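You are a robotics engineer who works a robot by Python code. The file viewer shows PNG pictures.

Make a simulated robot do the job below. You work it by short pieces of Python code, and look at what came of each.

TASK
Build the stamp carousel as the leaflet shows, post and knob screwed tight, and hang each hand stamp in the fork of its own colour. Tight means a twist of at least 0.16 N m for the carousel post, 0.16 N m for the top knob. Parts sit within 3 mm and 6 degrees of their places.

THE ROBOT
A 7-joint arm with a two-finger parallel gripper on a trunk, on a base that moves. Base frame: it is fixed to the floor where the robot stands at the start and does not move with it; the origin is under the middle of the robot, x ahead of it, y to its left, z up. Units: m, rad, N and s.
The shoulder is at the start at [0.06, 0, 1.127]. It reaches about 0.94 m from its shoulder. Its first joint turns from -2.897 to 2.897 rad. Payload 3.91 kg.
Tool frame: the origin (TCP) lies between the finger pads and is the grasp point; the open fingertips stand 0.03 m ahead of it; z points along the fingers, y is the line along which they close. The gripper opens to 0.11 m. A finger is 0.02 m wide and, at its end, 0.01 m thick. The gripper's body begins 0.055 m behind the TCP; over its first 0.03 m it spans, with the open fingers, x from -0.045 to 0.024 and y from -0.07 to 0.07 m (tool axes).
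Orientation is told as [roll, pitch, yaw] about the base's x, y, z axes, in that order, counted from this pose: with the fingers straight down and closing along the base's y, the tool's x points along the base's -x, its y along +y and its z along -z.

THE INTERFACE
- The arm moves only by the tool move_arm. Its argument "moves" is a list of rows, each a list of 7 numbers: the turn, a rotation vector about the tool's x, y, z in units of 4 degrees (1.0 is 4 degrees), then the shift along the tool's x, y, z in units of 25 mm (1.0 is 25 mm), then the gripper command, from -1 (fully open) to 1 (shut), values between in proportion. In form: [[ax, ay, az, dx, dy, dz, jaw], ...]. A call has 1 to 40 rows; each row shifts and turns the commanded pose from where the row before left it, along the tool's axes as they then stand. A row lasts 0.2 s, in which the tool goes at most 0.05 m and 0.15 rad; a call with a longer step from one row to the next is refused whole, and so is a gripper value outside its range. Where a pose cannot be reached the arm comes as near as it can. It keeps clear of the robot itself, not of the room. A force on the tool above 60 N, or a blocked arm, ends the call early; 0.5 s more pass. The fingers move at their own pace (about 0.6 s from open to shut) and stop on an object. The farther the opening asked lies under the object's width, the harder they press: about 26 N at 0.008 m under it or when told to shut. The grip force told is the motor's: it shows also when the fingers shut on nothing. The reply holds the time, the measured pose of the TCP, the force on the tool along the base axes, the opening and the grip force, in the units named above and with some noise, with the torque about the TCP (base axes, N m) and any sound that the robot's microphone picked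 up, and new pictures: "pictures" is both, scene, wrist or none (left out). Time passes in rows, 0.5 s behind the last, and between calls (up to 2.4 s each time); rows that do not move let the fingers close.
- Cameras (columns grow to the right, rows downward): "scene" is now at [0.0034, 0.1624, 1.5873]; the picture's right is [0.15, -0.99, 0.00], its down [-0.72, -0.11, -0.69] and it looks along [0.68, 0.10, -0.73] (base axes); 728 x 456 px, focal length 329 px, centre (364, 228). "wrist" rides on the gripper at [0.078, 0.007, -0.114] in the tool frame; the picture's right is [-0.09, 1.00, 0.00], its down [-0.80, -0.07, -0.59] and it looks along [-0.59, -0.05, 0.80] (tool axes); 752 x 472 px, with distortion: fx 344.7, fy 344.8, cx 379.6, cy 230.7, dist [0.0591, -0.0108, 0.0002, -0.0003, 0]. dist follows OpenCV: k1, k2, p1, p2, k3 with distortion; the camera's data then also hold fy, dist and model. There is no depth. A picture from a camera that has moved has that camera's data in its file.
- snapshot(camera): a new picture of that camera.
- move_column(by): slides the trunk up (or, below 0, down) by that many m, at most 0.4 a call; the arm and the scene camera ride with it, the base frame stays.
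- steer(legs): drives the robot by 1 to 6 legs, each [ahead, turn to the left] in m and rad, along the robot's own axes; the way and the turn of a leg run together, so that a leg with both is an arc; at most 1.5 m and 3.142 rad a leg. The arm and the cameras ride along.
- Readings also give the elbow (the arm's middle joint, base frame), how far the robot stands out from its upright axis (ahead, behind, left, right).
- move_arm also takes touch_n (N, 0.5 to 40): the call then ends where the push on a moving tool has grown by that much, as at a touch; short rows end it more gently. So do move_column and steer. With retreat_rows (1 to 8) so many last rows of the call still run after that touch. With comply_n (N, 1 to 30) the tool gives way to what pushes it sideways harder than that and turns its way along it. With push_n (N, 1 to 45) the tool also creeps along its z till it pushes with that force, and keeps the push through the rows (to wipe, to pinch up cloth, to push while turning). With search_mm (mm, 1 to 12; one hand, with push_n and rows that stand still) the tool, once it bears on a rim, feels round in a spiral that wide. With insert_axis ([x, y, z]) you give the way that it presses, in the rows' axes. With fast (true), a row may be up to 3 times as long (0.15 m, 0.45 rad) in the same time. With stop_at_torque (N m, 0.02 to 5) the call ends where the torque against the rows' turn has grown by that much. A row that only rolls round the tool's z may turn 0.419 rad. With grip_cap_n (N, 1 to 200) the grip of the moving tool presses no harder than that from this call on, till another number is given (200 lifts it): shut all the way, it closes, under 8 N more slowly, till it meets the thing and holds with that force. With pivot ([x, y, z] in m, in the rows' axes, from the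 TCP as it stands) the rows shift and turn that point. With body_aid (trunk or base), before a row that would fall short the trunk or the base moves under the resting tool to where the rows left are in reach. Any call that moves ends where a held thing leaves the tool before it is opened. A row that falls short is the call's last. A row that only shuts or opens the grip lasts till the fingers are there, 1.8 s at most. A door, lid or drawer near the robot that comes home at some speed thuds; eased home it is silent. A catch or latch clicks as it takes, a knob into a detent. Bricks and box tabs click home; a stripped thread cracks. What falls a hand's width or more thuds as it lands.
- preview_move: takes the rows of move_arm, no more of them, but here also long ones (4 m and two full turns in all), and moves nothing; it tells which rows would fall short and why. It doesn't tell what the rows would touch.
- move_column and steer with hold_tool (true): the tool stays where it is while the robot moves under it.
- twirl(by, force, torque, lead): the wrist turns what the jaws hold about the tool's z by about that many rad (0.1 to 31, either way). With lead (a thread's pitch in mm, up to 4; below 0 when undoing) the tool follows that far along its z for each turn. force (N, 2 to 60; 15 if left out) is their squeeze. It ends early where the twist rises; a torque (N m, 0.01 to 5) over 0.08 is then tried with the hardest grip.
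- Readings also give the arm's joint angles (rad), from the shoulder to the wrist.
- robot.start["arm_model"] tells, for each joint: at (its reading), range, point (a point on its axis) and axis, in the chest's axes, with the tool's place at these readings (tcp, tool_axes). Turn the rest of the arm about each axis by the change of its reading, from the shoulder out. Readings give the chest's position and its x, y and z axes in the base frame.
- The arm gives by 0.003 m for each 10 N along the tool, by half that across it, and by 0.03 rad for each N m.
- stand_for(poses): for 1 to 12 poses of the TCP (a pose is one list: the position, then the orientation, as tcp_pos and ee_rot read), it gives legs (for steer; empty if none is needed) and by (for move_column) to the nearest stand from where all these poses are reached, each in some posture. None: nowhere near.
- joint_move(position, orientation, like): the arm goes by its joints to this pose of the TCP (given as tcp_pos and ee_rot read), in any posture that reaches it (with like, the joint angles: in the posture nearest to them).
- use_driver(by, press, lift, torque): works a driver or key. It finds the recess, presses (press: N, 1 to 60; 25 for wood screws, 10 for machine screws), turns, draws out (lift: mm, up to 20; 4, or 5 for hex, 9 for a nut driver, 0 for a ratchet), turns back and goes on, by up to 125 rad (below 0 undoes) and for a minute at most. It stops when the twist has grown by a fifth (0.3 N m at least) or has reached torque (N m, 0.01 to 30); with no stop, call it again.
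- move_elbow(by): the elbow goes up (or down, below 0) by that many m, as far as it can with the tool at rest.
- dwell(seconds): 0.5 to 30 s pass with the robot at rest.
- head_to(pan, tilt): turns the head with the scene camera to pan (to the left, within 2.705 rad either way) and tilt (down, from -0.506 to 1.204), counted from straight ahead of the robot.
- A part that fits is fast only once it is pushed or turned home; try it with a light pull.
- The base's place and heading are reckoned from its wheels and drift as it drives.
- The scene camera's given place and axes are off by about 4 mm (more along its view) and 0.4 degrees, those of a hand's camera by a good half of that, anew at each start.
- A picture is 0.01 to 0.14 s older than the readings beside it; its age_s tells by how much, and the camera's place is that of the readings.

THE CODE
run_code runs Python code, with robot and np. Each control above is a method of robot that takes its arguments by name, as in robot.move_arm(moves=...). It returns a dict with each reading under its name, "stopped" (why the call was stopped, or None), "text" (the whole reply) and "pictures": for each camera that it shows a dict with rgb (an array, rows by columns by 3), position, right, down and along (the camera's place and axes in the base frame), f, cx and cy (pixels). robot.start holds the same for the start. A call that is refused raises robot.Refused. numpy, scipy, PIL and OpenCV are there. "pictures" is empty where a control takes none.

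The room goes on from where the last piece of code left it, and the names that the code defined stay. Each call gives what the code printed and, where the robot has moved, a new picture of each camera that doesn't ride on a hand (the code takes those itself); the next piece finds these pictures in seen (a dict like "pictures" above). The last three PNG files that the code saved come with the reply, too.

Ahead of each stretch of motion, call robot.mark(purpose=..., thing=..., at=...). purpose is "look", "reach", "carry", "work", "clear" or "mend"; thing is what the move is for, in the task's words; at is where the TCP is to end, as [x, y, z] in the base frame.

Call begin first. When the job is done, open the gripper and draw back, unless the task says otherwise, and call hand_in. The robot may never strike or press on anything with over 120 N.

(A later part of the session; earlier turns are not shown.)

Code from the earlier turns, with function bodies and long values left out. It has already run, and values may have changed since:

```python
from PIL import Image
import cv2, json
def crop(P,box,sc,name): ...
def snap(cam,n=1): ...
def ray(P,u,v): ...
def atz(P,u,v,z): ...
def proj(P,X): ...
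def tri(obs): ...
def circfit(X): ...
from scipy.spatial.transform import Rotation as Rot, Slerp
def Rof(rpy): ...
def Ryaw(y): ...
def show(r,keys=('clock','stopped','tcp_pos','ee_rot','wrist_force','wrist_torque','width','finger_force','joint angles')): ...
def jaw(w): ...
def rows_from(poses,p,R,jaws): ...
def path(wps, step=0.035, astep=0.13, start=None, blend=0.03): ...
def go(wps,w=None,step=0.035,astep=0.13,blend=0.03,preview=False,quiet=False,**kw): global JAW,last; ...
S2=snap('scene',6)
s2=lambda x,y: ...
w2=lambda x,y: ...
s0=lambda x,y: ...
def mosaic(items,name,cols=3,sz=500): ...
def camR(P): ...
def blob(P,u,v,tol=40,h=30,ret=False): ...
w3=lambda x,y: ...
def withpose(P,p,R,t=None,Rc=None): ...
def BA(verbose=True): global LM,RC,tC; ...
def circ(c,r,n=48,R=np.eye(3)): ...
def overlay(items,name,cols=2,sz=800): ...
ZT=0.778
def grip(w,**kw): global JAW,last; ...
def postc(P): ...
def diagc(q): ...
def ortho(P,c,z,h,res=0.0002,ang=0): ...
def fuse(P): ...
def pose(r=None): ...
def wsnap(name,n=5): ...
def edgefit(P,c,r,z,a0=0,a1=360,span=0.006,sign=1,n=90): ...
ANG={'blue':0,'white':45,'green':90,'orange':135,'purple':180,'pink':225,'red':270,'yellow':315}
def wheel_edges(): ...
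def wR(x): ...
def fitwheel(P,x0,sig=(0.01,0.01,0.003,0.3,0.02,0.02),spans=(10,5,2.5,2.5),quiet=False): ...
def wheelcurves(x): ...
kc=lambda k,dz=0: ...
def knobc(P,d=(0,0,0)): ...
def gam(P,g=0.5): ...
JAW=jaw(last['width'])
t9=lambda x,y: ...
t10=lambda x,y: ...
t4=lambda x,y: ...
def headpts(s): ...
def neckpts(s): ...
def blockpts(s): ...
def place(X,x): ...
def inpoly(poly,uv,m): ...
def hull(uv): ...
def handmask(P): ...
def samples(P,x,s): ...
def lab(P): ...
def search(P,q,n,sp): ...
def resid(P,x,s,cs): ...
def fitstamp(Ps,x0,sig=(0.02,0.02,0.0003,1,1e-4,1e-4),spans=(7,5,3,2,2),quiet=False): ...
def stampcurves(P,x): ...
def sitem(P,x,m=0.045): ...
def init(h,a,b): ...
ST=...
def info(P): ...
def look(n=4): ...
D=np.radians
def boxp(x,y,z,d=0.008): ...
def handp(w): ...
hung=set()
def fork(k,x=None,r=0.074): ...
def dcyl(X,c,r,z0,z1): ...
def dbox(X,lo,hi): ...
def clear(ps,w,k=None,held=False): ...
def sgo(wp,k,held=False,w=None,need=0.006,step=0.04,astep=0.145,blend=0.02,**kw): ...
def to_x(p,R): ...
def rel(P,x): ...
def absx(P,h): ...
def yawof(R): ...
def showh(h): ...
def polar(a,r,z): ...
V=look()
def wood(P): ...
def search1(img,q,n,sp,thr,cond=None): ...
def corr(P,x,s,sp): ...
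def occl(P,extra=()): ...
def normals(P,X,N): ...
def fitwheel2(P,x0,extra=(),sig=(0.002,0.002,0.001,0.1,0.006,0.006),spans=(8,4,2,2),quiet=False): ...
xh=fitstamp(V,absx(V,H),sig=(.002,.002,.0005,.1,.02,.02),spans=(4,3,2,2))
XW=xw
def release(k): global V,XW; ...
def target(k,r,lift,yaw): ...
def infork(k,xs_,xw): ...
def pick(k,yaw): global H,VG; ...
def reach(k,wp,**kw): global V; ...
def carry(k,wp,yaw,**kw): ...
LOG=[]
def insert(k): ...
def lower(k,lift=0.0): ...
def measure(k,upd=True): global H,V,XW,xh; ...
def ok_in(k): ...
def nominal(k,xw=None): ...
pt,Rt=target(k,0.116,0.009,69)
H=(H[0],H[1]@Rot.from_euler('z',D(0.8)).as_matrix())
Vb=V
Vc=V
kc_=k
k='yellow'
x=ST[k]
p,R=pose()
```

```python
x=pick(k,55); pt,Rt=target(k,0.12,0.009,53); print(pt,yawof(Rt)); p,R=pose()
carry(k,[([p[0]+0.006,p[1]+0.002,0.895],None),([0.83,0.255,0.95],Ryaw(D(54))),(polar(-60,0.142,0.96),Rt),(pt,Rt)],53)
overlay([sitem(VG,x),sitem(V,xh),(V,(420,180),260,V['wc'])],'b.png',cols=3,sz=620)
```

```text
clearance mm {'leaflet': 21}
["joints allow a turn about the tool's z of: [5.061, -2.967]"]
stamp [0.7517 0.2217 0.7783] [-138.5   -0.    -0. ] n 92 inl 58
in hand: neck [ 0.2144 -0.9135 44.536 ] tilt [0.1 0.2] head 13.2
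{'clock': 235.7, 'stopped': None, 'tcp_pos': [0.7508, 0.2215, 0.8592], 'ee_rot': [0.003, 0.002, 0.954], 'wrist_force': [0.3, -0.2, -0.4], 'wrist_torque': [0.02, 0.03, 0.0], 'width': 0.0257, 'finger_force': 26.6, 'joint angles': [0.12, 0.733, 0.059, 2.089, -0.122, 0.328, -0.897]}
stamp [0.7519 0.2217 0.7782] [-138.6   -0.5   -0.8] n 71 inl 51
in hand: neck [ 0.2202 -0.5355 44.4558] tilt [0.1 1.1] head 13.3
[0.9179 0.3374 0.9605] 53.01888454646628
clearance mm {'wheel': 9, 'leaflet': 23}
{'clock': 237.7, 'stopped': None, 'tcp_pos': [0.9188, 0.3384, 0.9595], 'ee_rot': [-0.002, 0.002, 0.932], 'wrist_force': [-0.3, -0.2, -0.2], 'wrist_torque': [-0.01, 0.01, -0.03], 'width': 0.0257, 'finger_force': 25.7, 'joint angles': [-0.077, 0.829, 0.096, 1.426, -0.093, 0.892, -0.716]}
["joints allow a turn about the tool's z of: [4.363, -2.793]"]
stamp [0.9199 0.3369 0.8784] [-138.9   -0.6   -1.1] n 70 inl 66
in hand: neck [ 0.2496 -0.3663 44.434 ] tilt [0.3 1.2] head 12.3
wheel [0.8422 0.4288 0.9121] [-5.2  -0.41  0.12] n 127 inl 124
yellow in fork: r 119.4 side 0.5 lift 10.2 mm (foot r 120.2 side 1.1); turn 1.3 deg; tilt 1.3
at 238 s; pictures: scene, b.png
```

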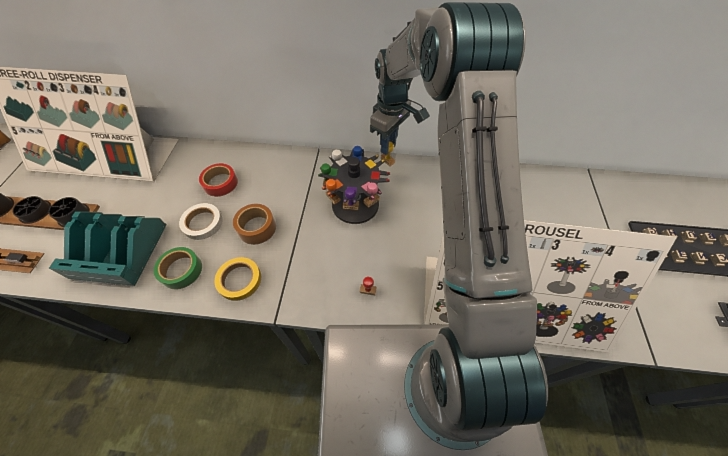

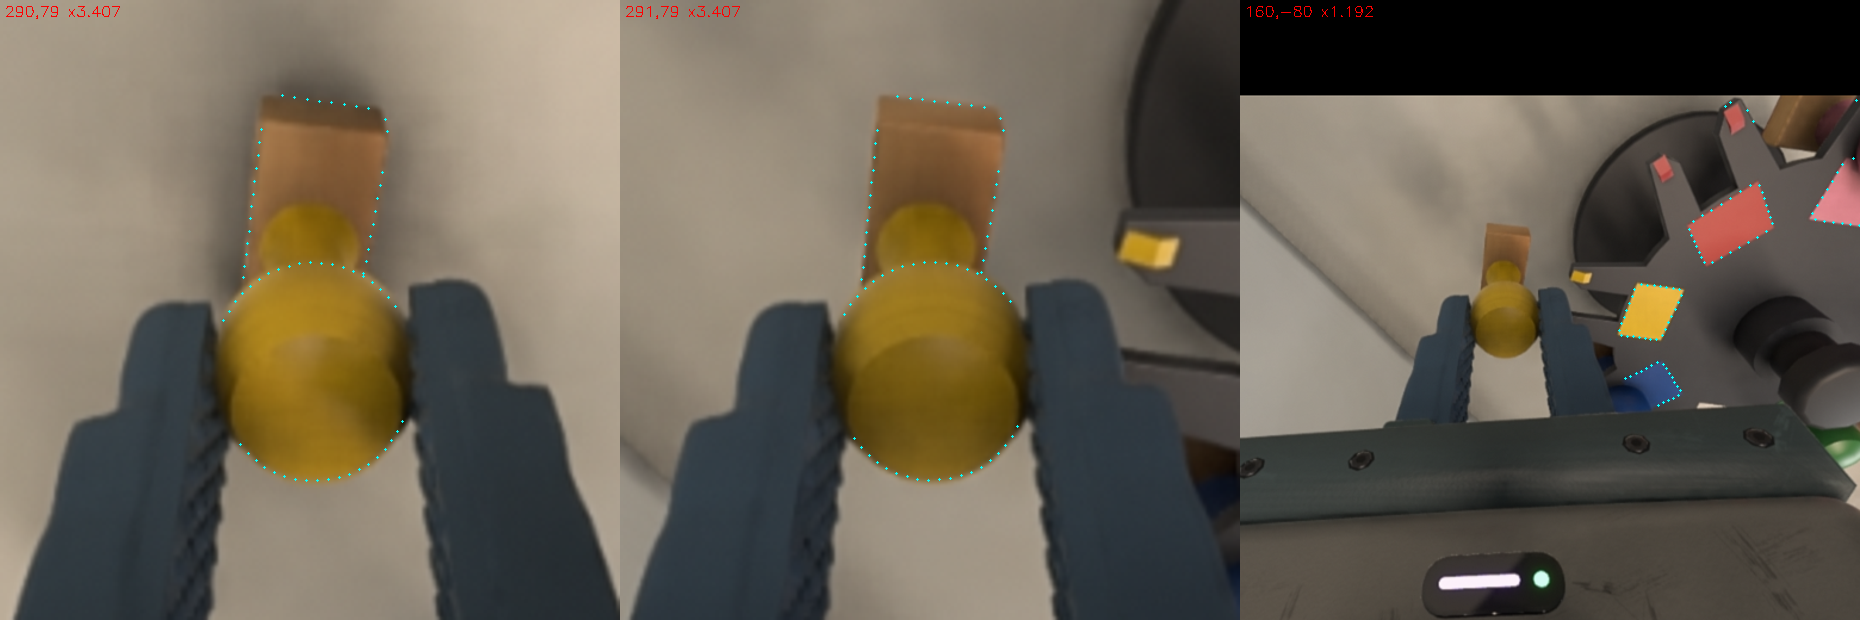

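```python
H=(H[0],H[1]@Rot.from_euler('z',D(-0.5)).as_matrix()); showh(H)
insert(k); lower(k,-0.0015); ok_in(k); Vb=V
release(k); LOG.append((V,XW.copy(),set(hung))); Vc=V; kc_=k
k='red'; x=ST[k]; p,R=pose()
reach(k,[([p[0],p[1],1.0],None),([0.74,0.385,1.0],Ryaw(D(78))),([x[0]+0.025,x[1]+0.003,0.945],Ryaw(D(100))),([x[0],x[1],0.893],Ryaw(D(100)))],need=0,w=0.046)
overlay([(Vb,(382,170),80,[]),(Vc,(382,170),80,stampcurves(Vc,ST[kc_])),sitem(V,ST[k]),(V,(376,200),280,[])],'a.png')
```

```text
in hand: neck [ 0.2496 -0.3663 44.434 ] tilt [0.3 1.2] head 12.8
{'clock': 240.1, 'stopped': None, 'tcp_pos': [0.8897, 0.3717, 0.9596], 'ee_rot': [0.0, 0.0, 0.916], 'wrist_force': [-1.2, 0.3, 0.5], 'wrist_torque': [-0.03, 0.0, 0.05], 'width': 0.0257, 'finger_force': 25.9, 'joint angles': [-0.141, 0.78, 0.094, 1.527, -0.089, 0.838, -0.63]}
["joints allow a turn about the tool's z of: [4.363, -2.967]"]
stamp [0.8909 0.3709 0.8787] [-139.    -0.5   -1. ] n 58 inl 48
in hand: neck [ 0.427  -0.2996 44.4102] tilt [0.2 1.1] head 11.4
wheel [0.8424 0.4291 0.9138] [-5.15 -0.44  0.25] n 138 inl 124
yellow in fork: r 75.0 side -0.5 lift 9.1 mm (foot r 75.7 side 0.2); turn 1.1 deg; tilt 1.1
{'clock': 241.7, 'stopped': None, 'tcp_pos': [0.8893, 0.3738, 0.9484], 'ee_rot': [0.0, 0.0, 0.916], 'wrist_force': [0.0, 0.4, -0.3], 'wrist_torque': [0.05, 0.05, -0.05], 'width': 0.0255, 'finger_force': 26.4, 'joint angles': [-0.143, 0.798, 0.093, 1.531, -0.091, 0.817, -0.627]}
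["joints allow a turn about the tool's z of: [4.363, -2.967]"]
stamp [0.8902 0.3726 0.8676] [-138.7   -0.7   -0.9] n 60 inl 44
in hand: neck [ 0.4206 -0.1974 44.4083] tilt [-0.   1.1] head 11.0
wheel [0.8423 0.4294 0.9136] [-5.25 -0.57  0.25] n 125 inl 111
yellow in fork: r 73.5 side 0.3 lift -1.8 mm (foot r 74.1 side 1.0); turn 1.6 deg; tilt 1.1
{'clock': 242.3, 'stopped': None, 'tcp_pos': [0.8889, 0.3738, 0.9483], 'ee_rot': [0.0, 0.0, 0.916], 'wrist_force': [0.2, -0.1, -0.1], 'wrist_torque': [-0.01, 0.01, 0.03], 'width': 0.0407, 'finger_force': 0.1, 'joint angles': [-0.143, 0.796, 0.093, 1.532, -0.091, 0.817, -0.627]}
stamp [0.8887 0.3723 0.8693] [-140.    -0.1   -0.3] n 80 inl 68
in hand: neck [ 1.5475 -0.0084 42.4857] tilt [0.1 0.3] head 12.3
wheel [0.8423 0.4295 0.9135] [-5.23 -0.54  0.25] n 132 inl 117
yellow in fork: r 73.5 side -1.1 lift -0.0 mm (foot r 73.5 side -0.6); turn 0.3 deg; tilt 0.3
clearance mm {'wheel': 10, 'knob': 14, 'leaflet': 24, 'pink': 28, 'blue': 33, 'purple': 38, 'yellow': 8}
{'clock': 245.2, 'stopped': None, 'tcp_pos': [0.569, 0.3871, 0.8911], 'ee_rot': [-0.002, -0.001, 1.751], 'wrist_force': [-0.4, 0.0, -0.2], 'wrist_torque': [-0.02, 0.0, -0.02], 'width': 0.0463, 'finger_force': 0.1, 'joint angles': [-0.438, 0.499, 0.073, 2.56, -0.386, 0.089, -0.848]}
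["joints allow a turn about the tool's z of: [5.585, -3.142]"]
stamp [0.5688 0.3887 0.7779] [-99.5   0.    0. ] n 89 inl 77
at 245 s; pictures: scene, a.png
```

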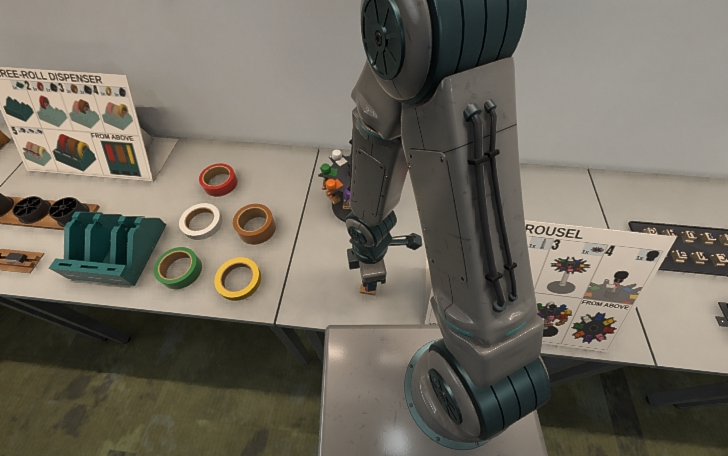

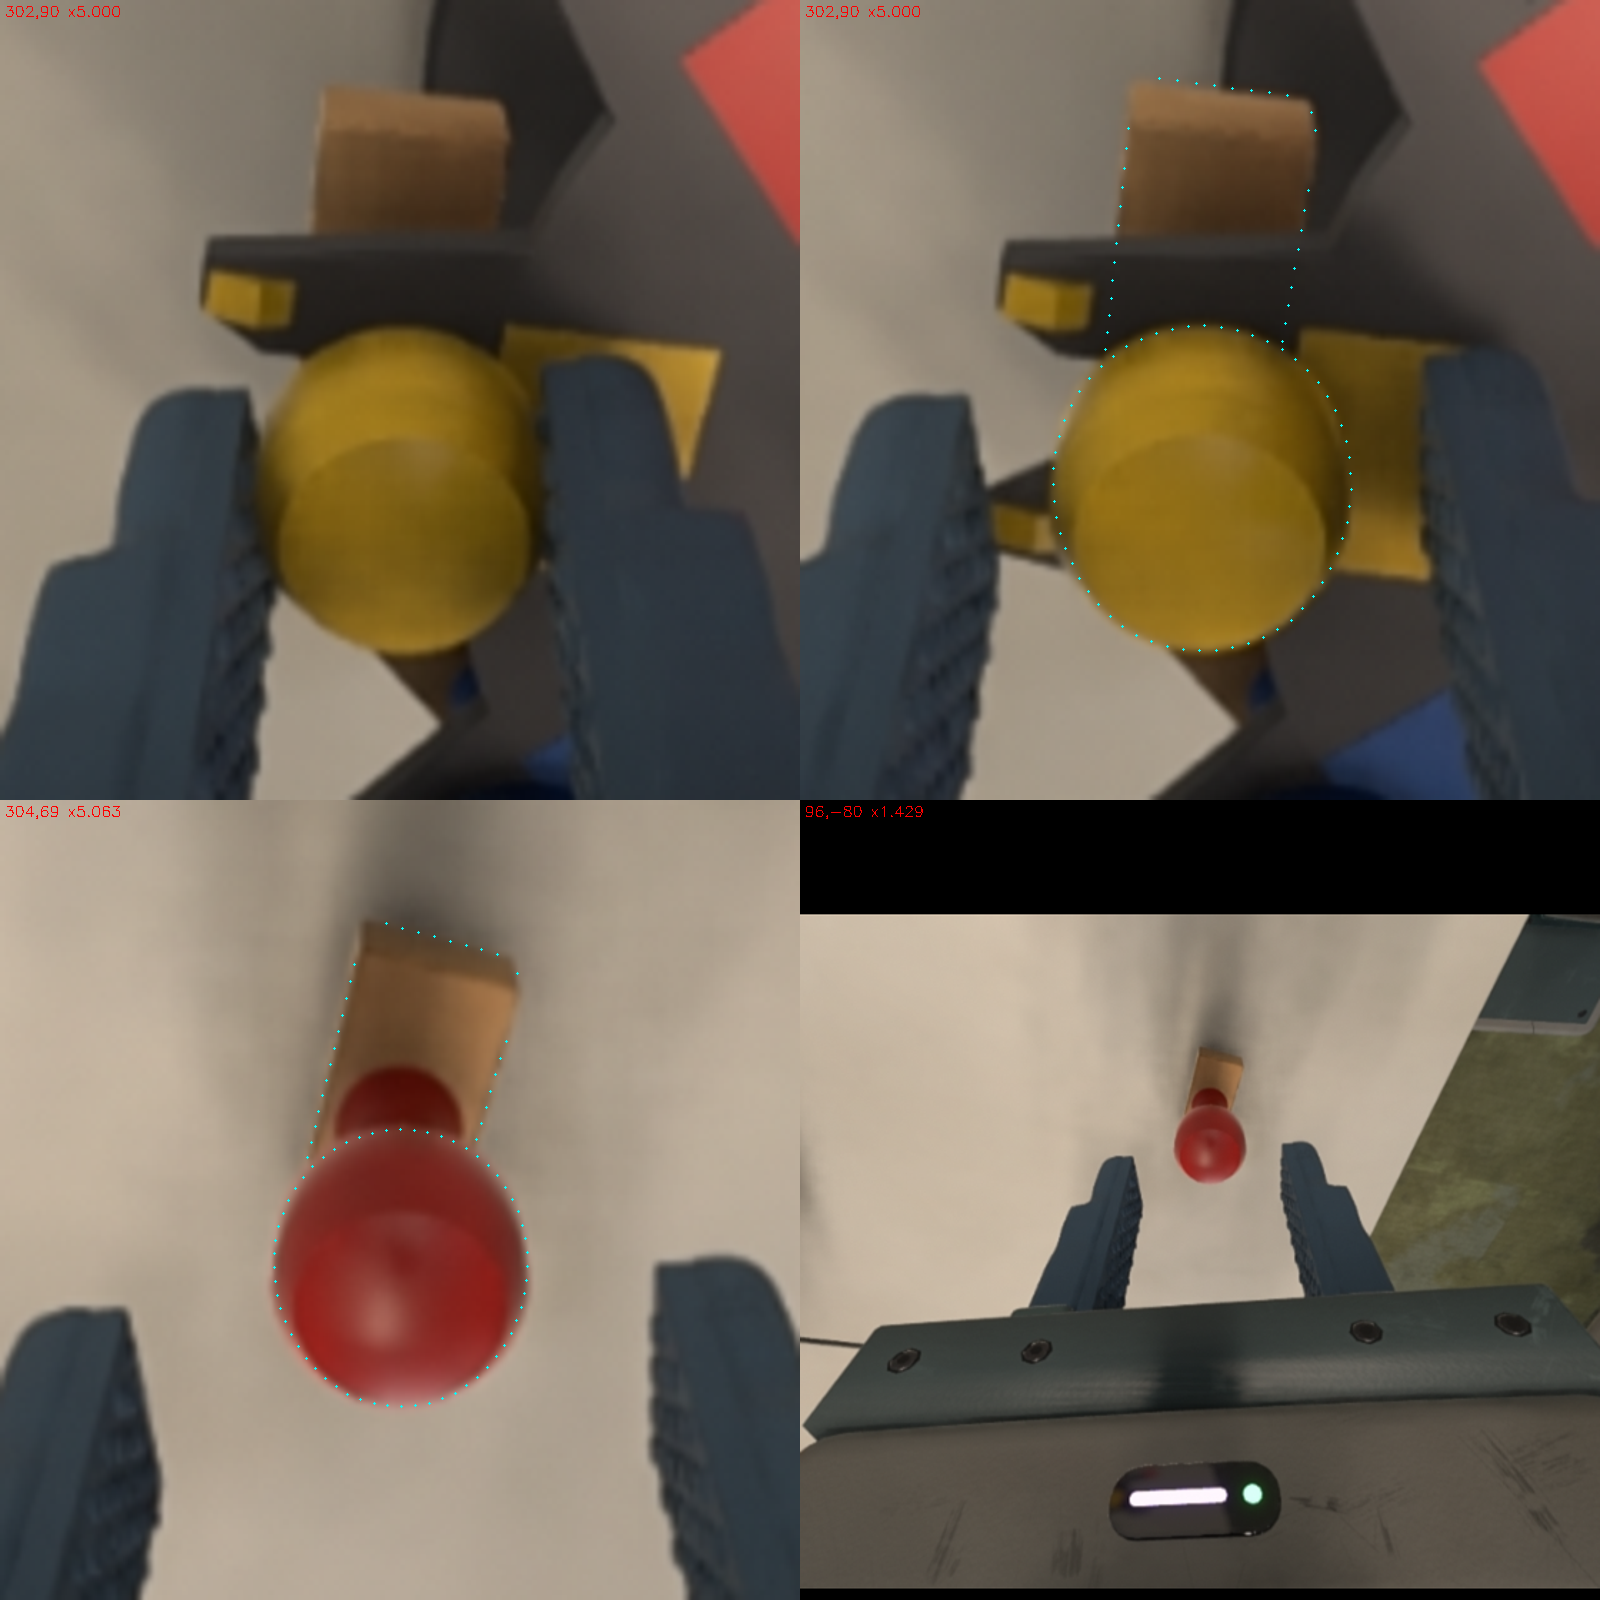

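```python
x=pick(k,100); pt,Rt=target(k,0.12,0.009,14); print(pt,yawof(Rt)); p,R=pose()
carry(k,[([p[0]+0.012,p[1]+0.003,0.888],None),([0.67,0.385,0.945],Ryaw(D(100))),(polar(-142,0.148,0.96),Ryaw(D(80))),(polar(-112,0.145,0.96),Ryaw(D(30))),(pt,Rt)],14)
xp=fitstamp(V,nominal('pink'),sig=(.003,.003,.0003,.2,.03,.03),spans=(5,3,2,2)); infork('pink',xp,XW)
overlay([sitem(VG,x),sitem(V,xh),(V,(420,180),260,V['wc']),sitem(V,xp)],'b.png')
```

```text
clearance mm {'leaflet': 22}
["joints allow a turn about the tool's z of: [5.76, -3.316]"]
stamp [0.5682 0.3904 0.7781] [-99.7  -0.    0. ] n 92 inl 77
in hand: neck [-0.807   0.1879 46.3657] tilt [-0.1 -0. ] head 19.6
{'clock': 246.5, 'stopped': None, 'tcp_pos': [0.5698, 0.3883, 0.8601], 'ee_rot': [-0.001, -0.001, 1.744], 'wrist_force': [0.7, 0.5, 0.2], 'wrist_torque': [-0.02, -0.04, 0.02], 'width': 0.0254, 'finger_force': 25.9, 'joint angles': [-0.52, 0.614, -0.01, 2.543, -0.389, -0.019, -0.827]}
stamp [0.5689 0.3895 0.7775] [-99.5  -0.1   0.3] n 72 inl 65
in hand: neck [-1.2642  0.1742 46.3353] tilt [-0.1 -0.4] head 19.4
[0.8302 0.3095 0.9615] 14.173744647324488
clearance mm {'wheel': 8, 'leaflet': 15, 'pink': 35}
{'clock': 249.9, 'stopped': None, 'tcp_pos': [0.8295, 0.3108, 0.9626], 'ee_rot': [-0.001, 0.0, 0.245], 'wrist_force': [0.0, -0.4, -0.8], 'wrist_torque': [-0.02, 0.0, -0.01], 'width': 0.0254, 'finger_force': 25.9, 'joint angles': [-0.161, 0.634, -0.065, 1.81, 0.059, 0.7, -0.168]}
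["joints allow a turn about the tool's z of: [4.014, -3.665]"]
stamp [0.8314 0.3109 0.8797] [175.    0.2  -0.1] n 71 inl 58
in hand: neck [-1.2367  0.231  46.3152] tilt [ 0.2 -0.3] head 19.1
wheel [0.8423 0.428  0.9139] [-5.33 -0.17  0.15] n 125 inl 112
red in fork: r 117.9 side -0.0 lift 9.9 mm (foot r 117.6 side 0.1); turn 0.3 deg; tilt 0.2
stamp [0.7852 0.3804 0.8684] [-51.4   0.1  -0.4] n 79 inl 57
pink in fork: r 74.7 side 0.1 lift -1.3 mm (foot r 74.2 side 0.2); turn -1.0 deg; tilt 0.4
at 250 s; pictures: scene, b.png
```

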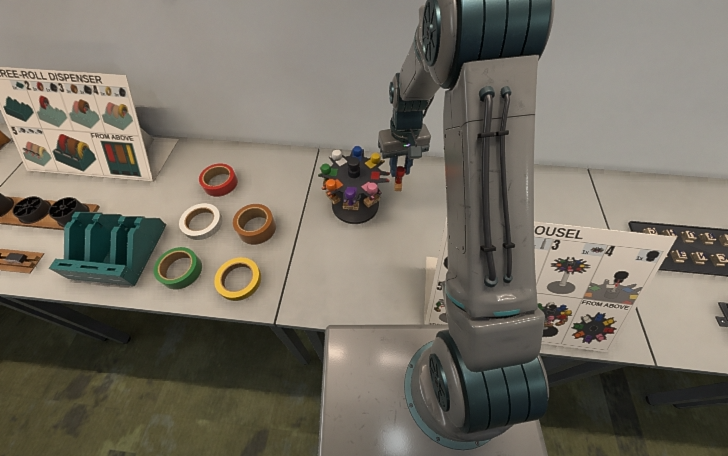

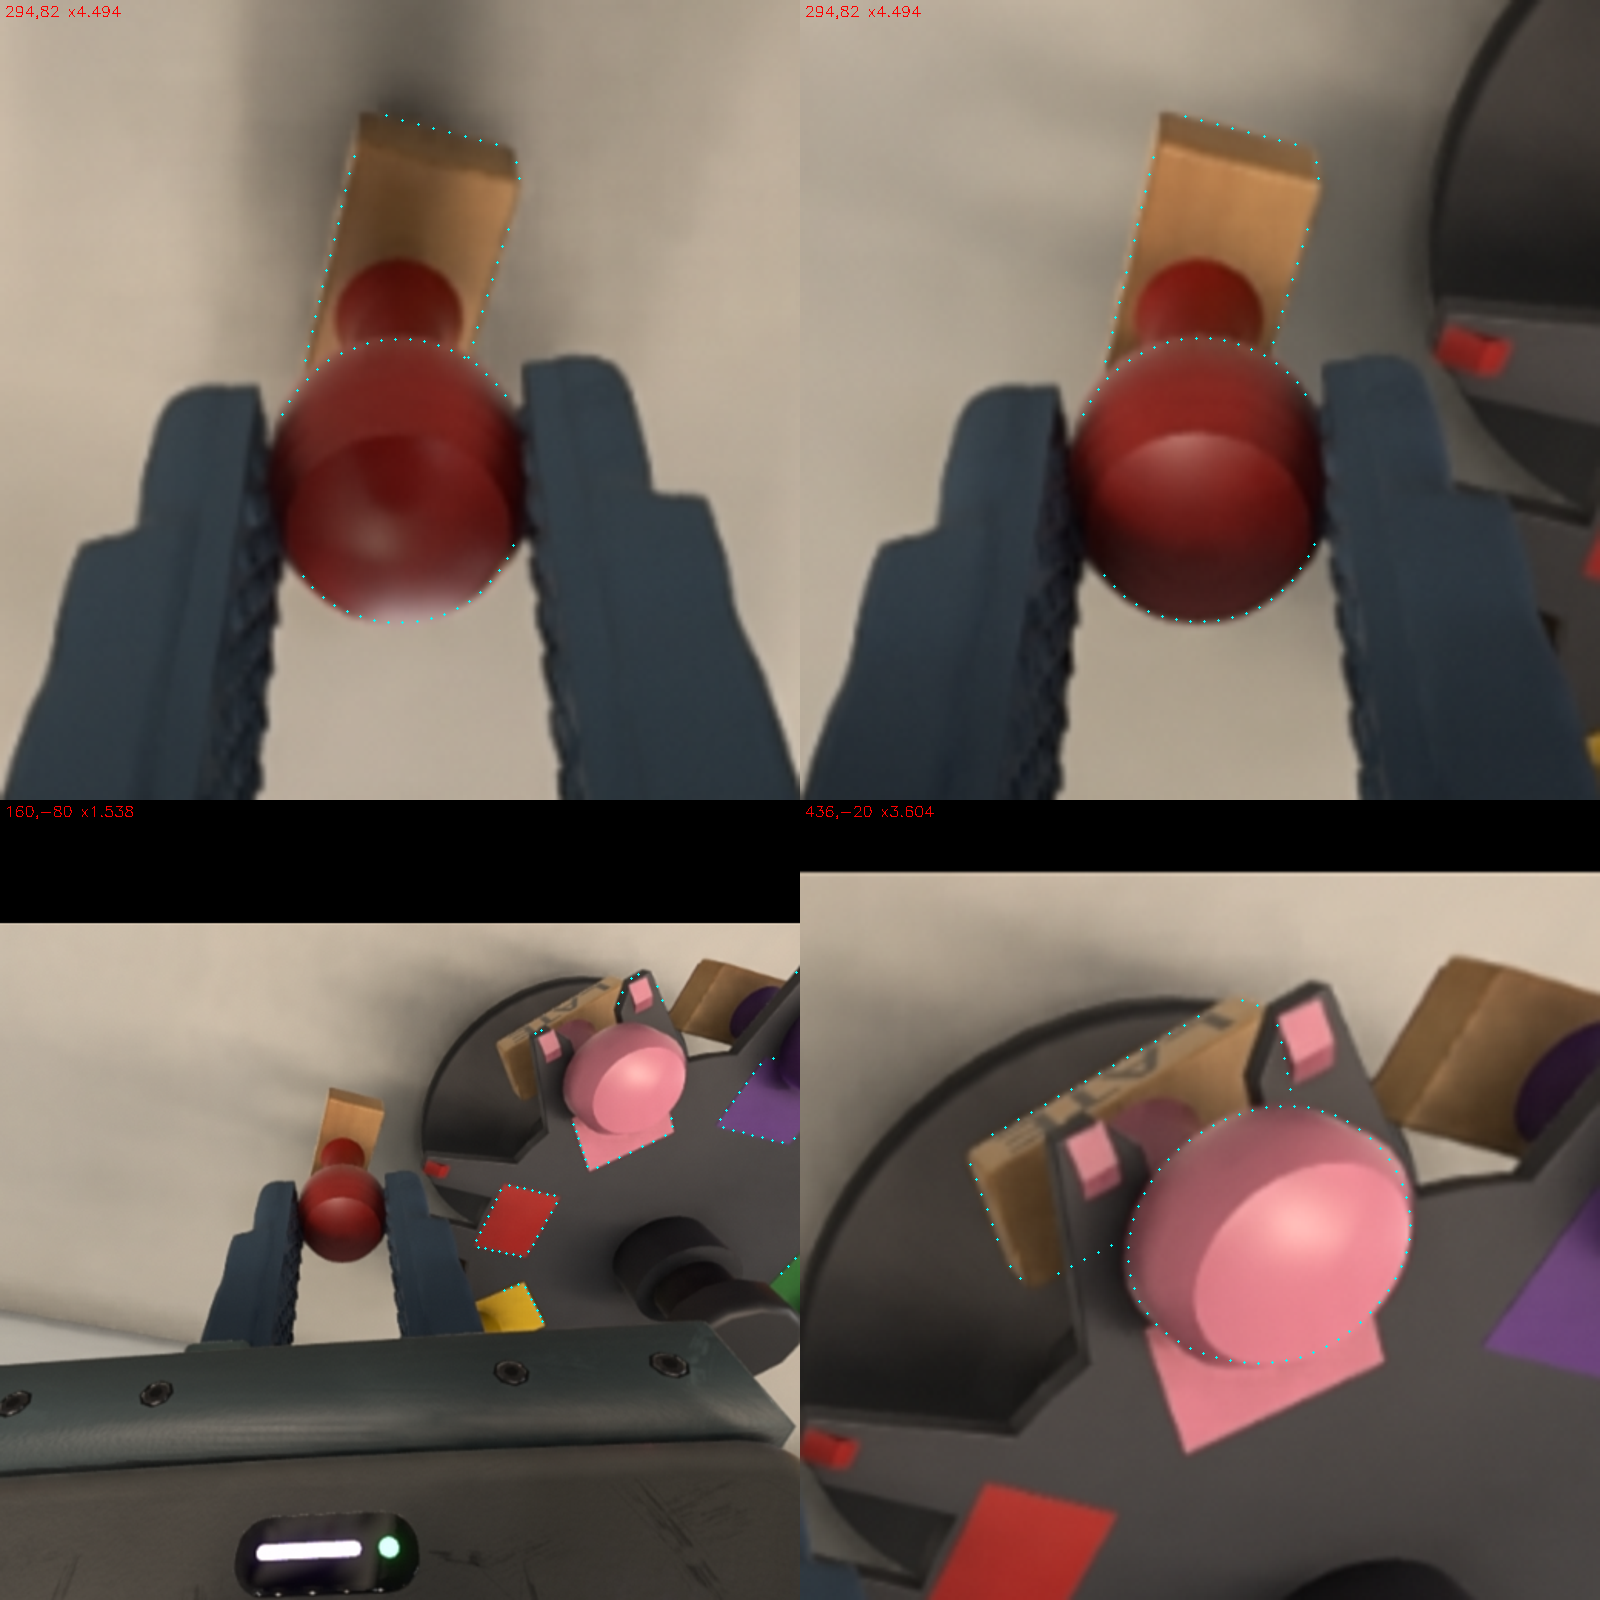

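```python
insert(k); lower(k,-0.0012); ok_in(k); Vb=V
release(k); LOG.append((V,XW.copy(),set(hung))); p,R=pose()
robot.mark(purpose='clear',thing='stamp carousel',at=[0.785,0.40,1.12])
ps=path([([p[0],p[1],1.02],None),([0.785,0.40,1.12],Ryaw(D(10)))],step=0.04,blend=0.02)
js=[JAW if q[2]<1.03 else -1.0 for q,_ in ps]; JAW=-1.0
last=robot.move_arm(moves=rows_from(ps,p,R,js)); show(last)
V=look(6); XW=fitwheel2(V,XW,sig=(.003,.003,.002,.1,.02,.02),spans=(4,3,2,2)); cs=[]
for n in ANG:
    ST[n]=fitstamp(V,nominal(n),sig=(.003,.003,.0003,.1,.02,.02),spans=(3,2,2),quiet=True); infork(n,ST[n],XW); cs+=stampcurves(V,ST[n])
overlay([(V,XW[:3],115,[]),(V,XW[:3],115,cs)],'a.png',sz=950)
SF=snap('scene',6); crop(SF,(305,130,405,235),10,'b.png')
d=np.abs(cv2.GaussianBlur(SF['rgb'],(5,5),1).astype(int)-cv2.GaussianBlur(S2['rgb'],(5,5),1)).clip(0,85).astype(np.uint8)*3; Image.fromarray(d).resize((1456,912)).save('w.png')
```

```text
{'clock': 252.2, 'stopped': None, 'tcp_pos': [0.8341, 0.3529, 0.9615], 'ee_rot': [0.0, 0.0, 0.239], 'wrist_force': [0.1, -0.3, -0.2], 'wrist_torque': [0.03, -0.02, -0.06], 'width': 0.0254, 'finger_force': 25.9, 'joint angles': [-0.239, 0.656, -0.066, 1.77, 0.059, 0.716, -0.08]}
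["joints allow a turn about the tool's z of: [3.84, -3.84]"]
stamp [0.835  0.3529 0.8786] [175.2   0.3   0.1] n 59 inl 51
in hand: neck [-1.0454  0.3311 46.2944] tilt [ 0.  -0.4] head 18.6
wheel [0.8422 0.4278 0.9142] [-5.36 -0.23  0.38] n 128 inl 118
red in fork: r 75.5 side -0.2 lift 8.5 mm (foot r 75.1 side 0.1); turn 0.5 deg; tilt 0.3
{'clock': 253.6, 'stopped': None, 'tcp_pos': [0.8341, 0.355, 0.9513], 'ee_rot': [0.0, -0.002, 0.239], 'wrist_force': [-0.4, -0.6, 0.0], 'wrist_torque': [0.02, 0.0, -0.02], 'width': 0.0254, 'finger_force': 26.6, 'joint angles': [-0.243, 0.675, -0.065, 1.77, 0.059, 0.698, -0.077]}
["joints allow a turn about the tool's z of: [3.84, -3.84]"]
stamp [0.8357 0.3557 0.8689] [175.1   0.3   0.1] n 59 inl 51
in hand: neck [-1.1718  0.3242 46.2933] tilt [-0.2 -0.4] head 18.6
wheel [0.8424 0.428  0.9142] [-5.38 -0.24  0.38] n 117 inl 107
red in fork: r 72.8 side 0.3 lift -1.2 mm (foot r 72.4 side 0.4); turn 0.5 deg; tilt 0.3
{'clock': 254.2, 'stopped': None, 'tcp_pos': [0.8342, 0.3551, 0.9512], 'ee_rot': [0.0, 0.0, 0.239], 'wrist_force': [0.1, 0.3, -0.9], 'wrist_torque': [-0.03, -0.03, -0.02], 'width': 0.0395, 'finger_force': 0.0, 'joint angles': [-0.243, 0.675, -0.063, 1.768, 0.059, 0.698, -0.077]}
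stamp [0.8349 0.3555 0.8689] [175.1   0.3  -0.2] n 79 inl 71
in hand: neck [-0.025   0.337  46.1902] tilt [ 0.3 -0.3] head 18.6
wheel [0.8423 0.4282 0.9141] [-5.39 -0.18  0.39] n 129 inl 118
red in fork: r 73.2 side -0.8 lift -1.0 mm (foot r 72.9 side -0.3); turn 0.5 deg; tilt 0.4
{'clock': 256.0, 'stopped': None, 'tcp_pos': [0.7831, 0.4003, 1.1209], 'ee_rot': [-0.001, 0.007, 0.18], 'wrist_force': [0.1, 0.6, 0.0], 'wrist_torque': [-0.01, -0.01, 0.02], 'width': 0.1096, 'finger_force': 0.1, 'joint angles': [-0.361, 0.349, -0.07, 1.758, 0.03, 1.044, 0.117]}
wheel [0.8411 0.4282 0.9151] [-5.32 -0.32  0.24] n 228 inl 217
blue in fork: r 73.2 side 0.1 lift -1.5 mm (foot r 73.2 side -0.1); turn -0.1 deg; tilt 0.6
white in fork: r 74.4 side 0.3 lift -1.5 mm (foot r 74.2 side 0.3); turn 0.3 deg; tilt 0.7
green in fork: r 74.2 side -0.2 lift -1.5 mm (foot r 74.0 side -0.7); turn -0.7 deg; tilt 0.7
orange in fork: r 73.1 side -0.1 lift -1.5 mm (foot r 73.4 side -0.6); turn 1.0 deg; tilt 0.3
purple in fork: r 73.3 side -0.4 lift -1.5 mm (foot r 73.1 side 0.2); turn 1.2 deg; tilt 1.1
pink in fork: r 74.0 side -0.2 lift -1.5 mm (foot r 73.1 side -0.9); turn -0.7 deg; tilt 1.1
red in fork: r 73.6 side 0.1 lift -1.6 mm (foot r 73.8 side 0.6); turn -0.7 deg; tilt 0.7
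yellow in fork: r 72.9 side 0.4 lift -1.5 mm (foot r 72.5 side 0.6); turn 1.5 deg; tilt 0.5
at 256 s; pictures: scene, a.png, b.png, w.png
```

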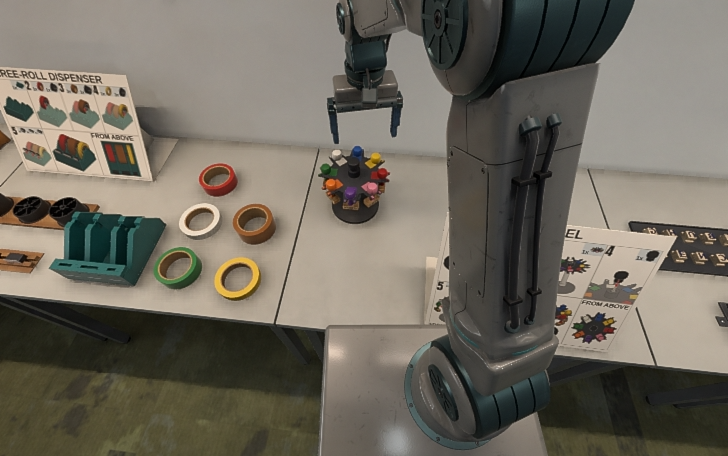

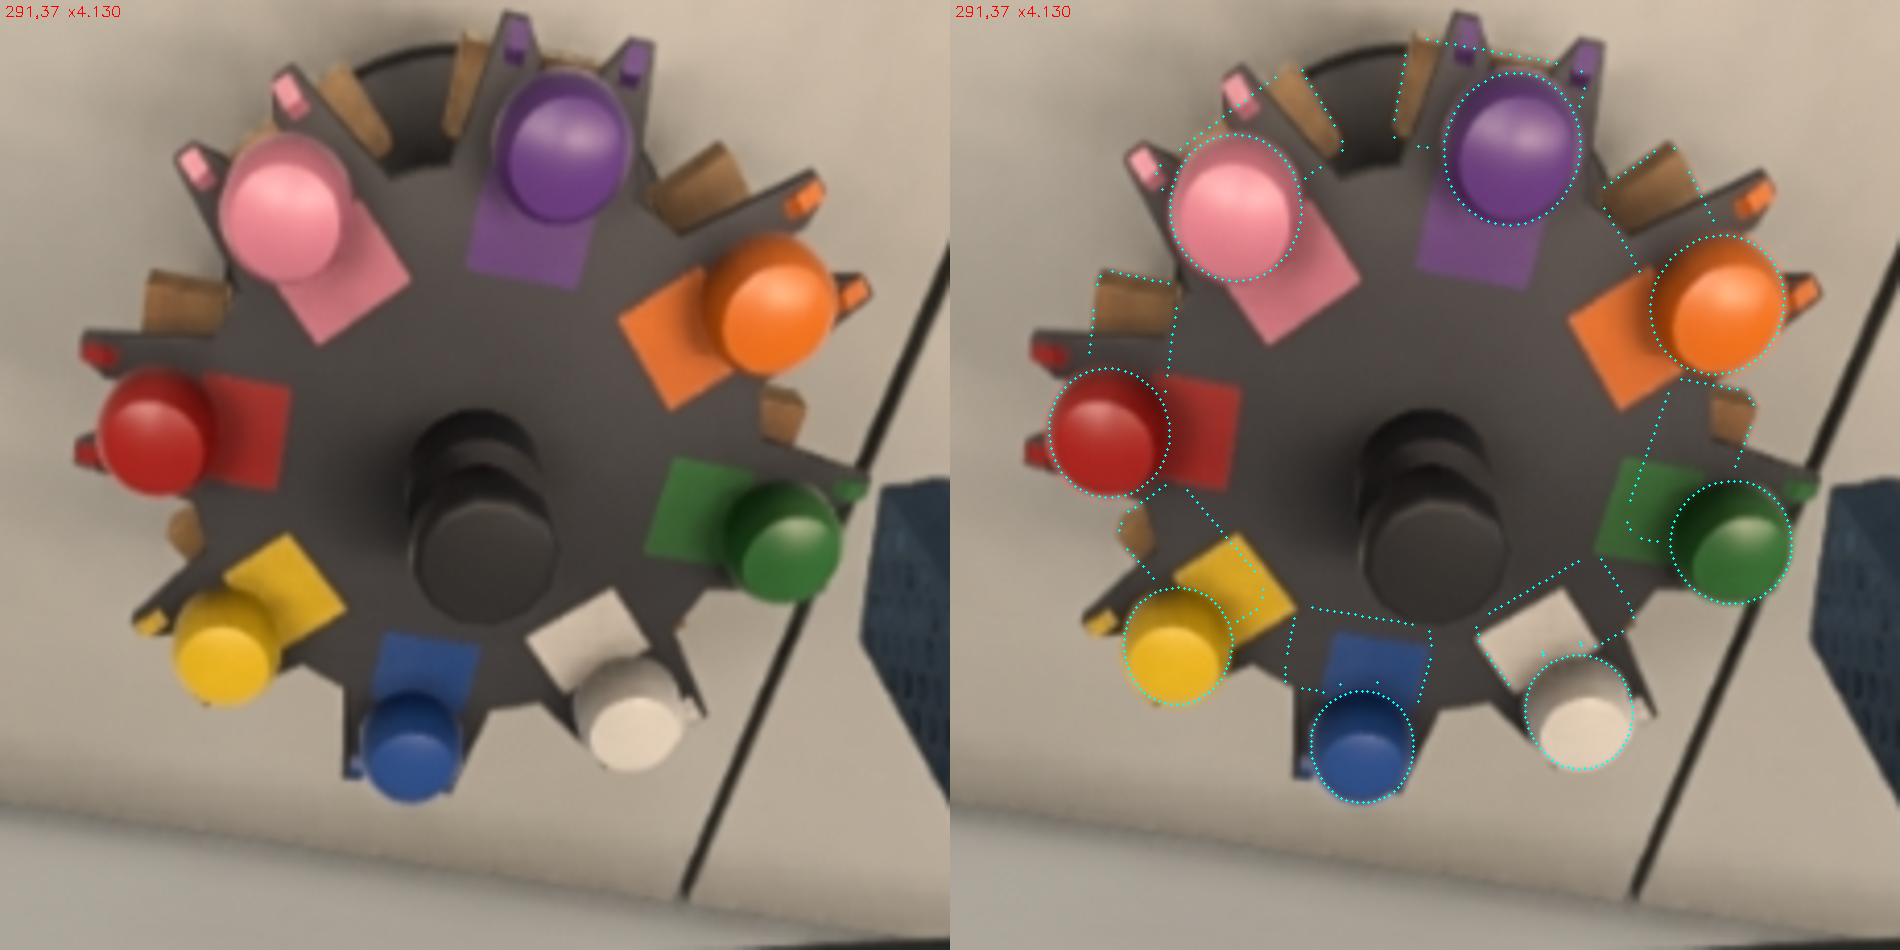

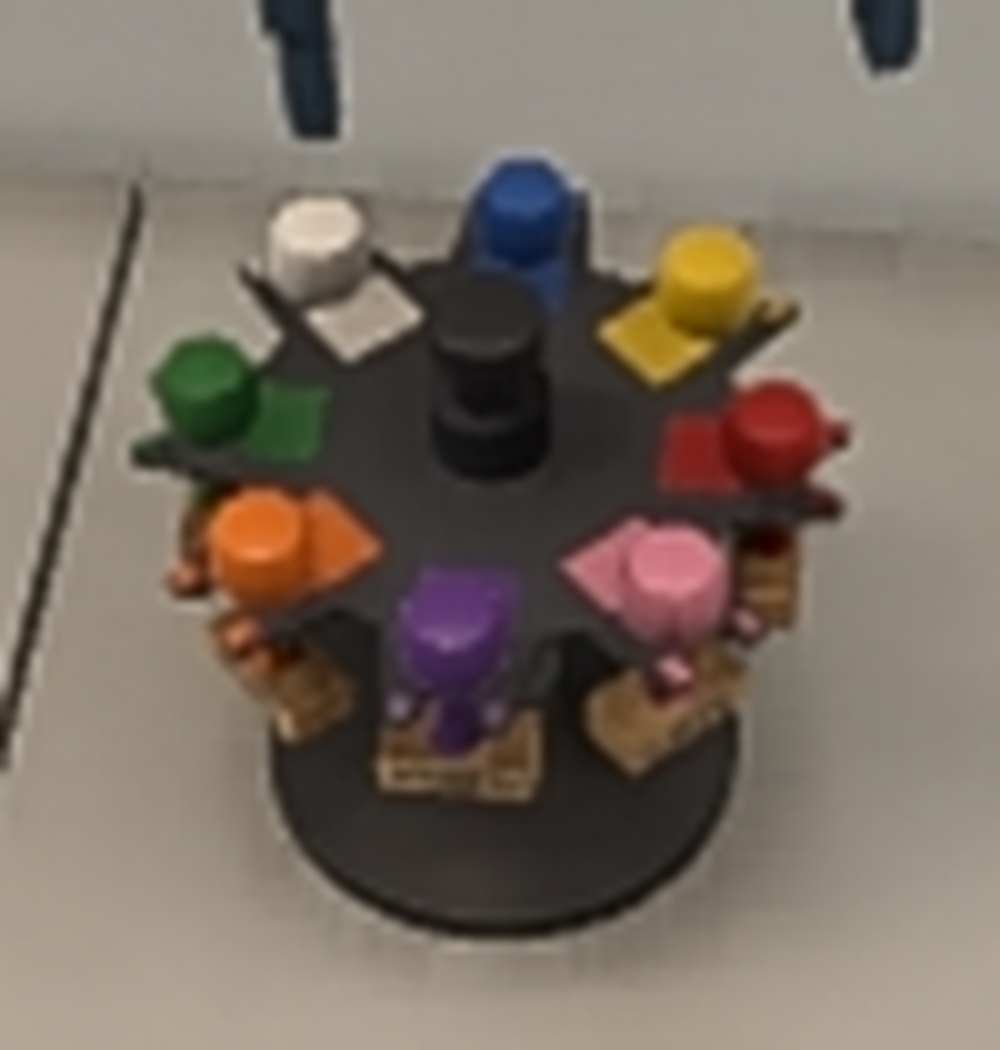

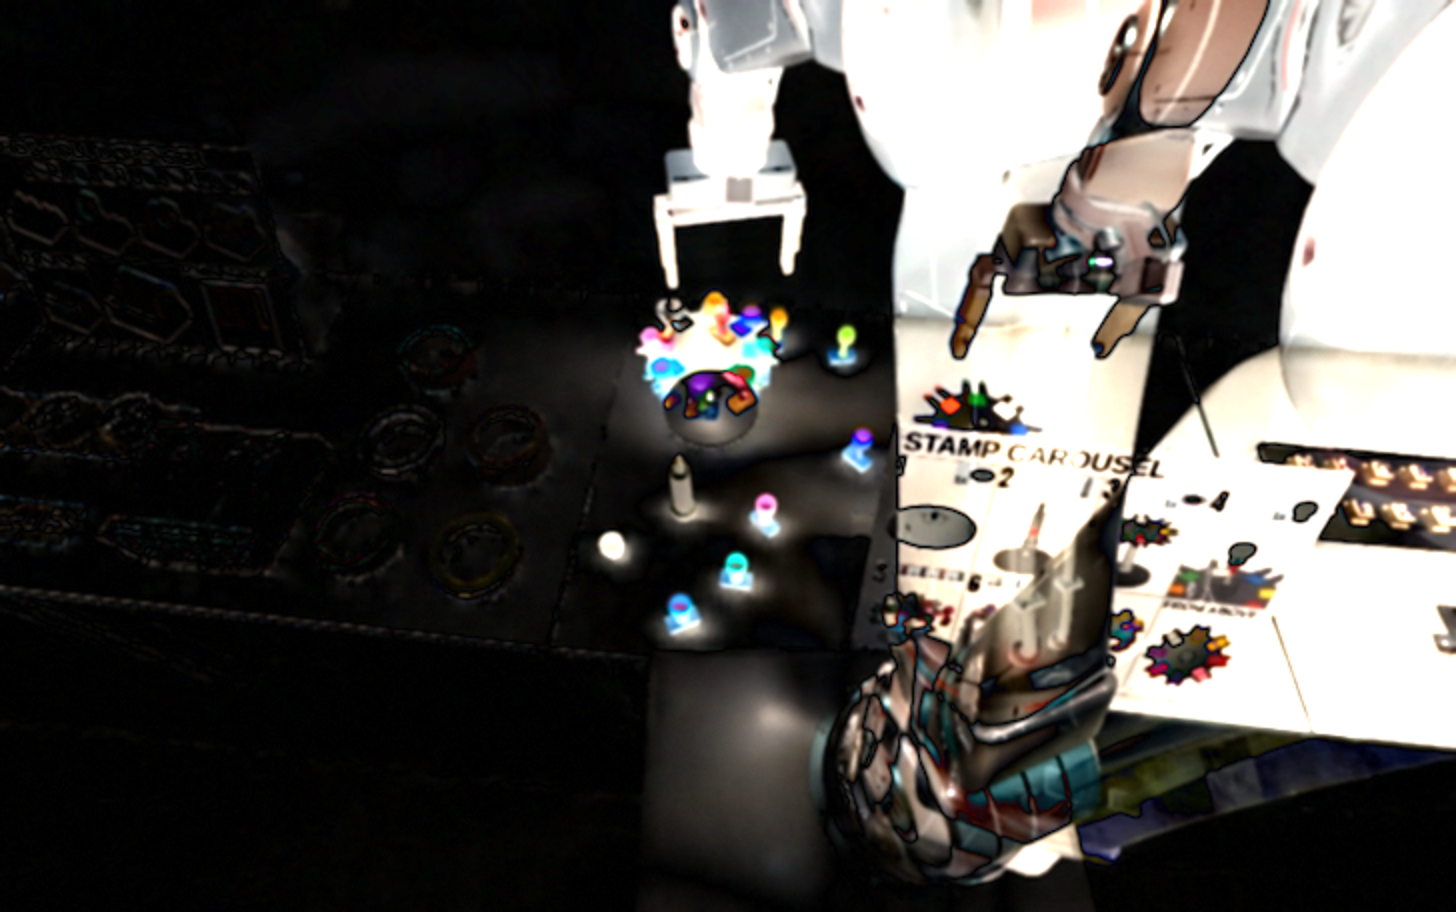

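Request:
hand_in()

```text
Handed in.
```

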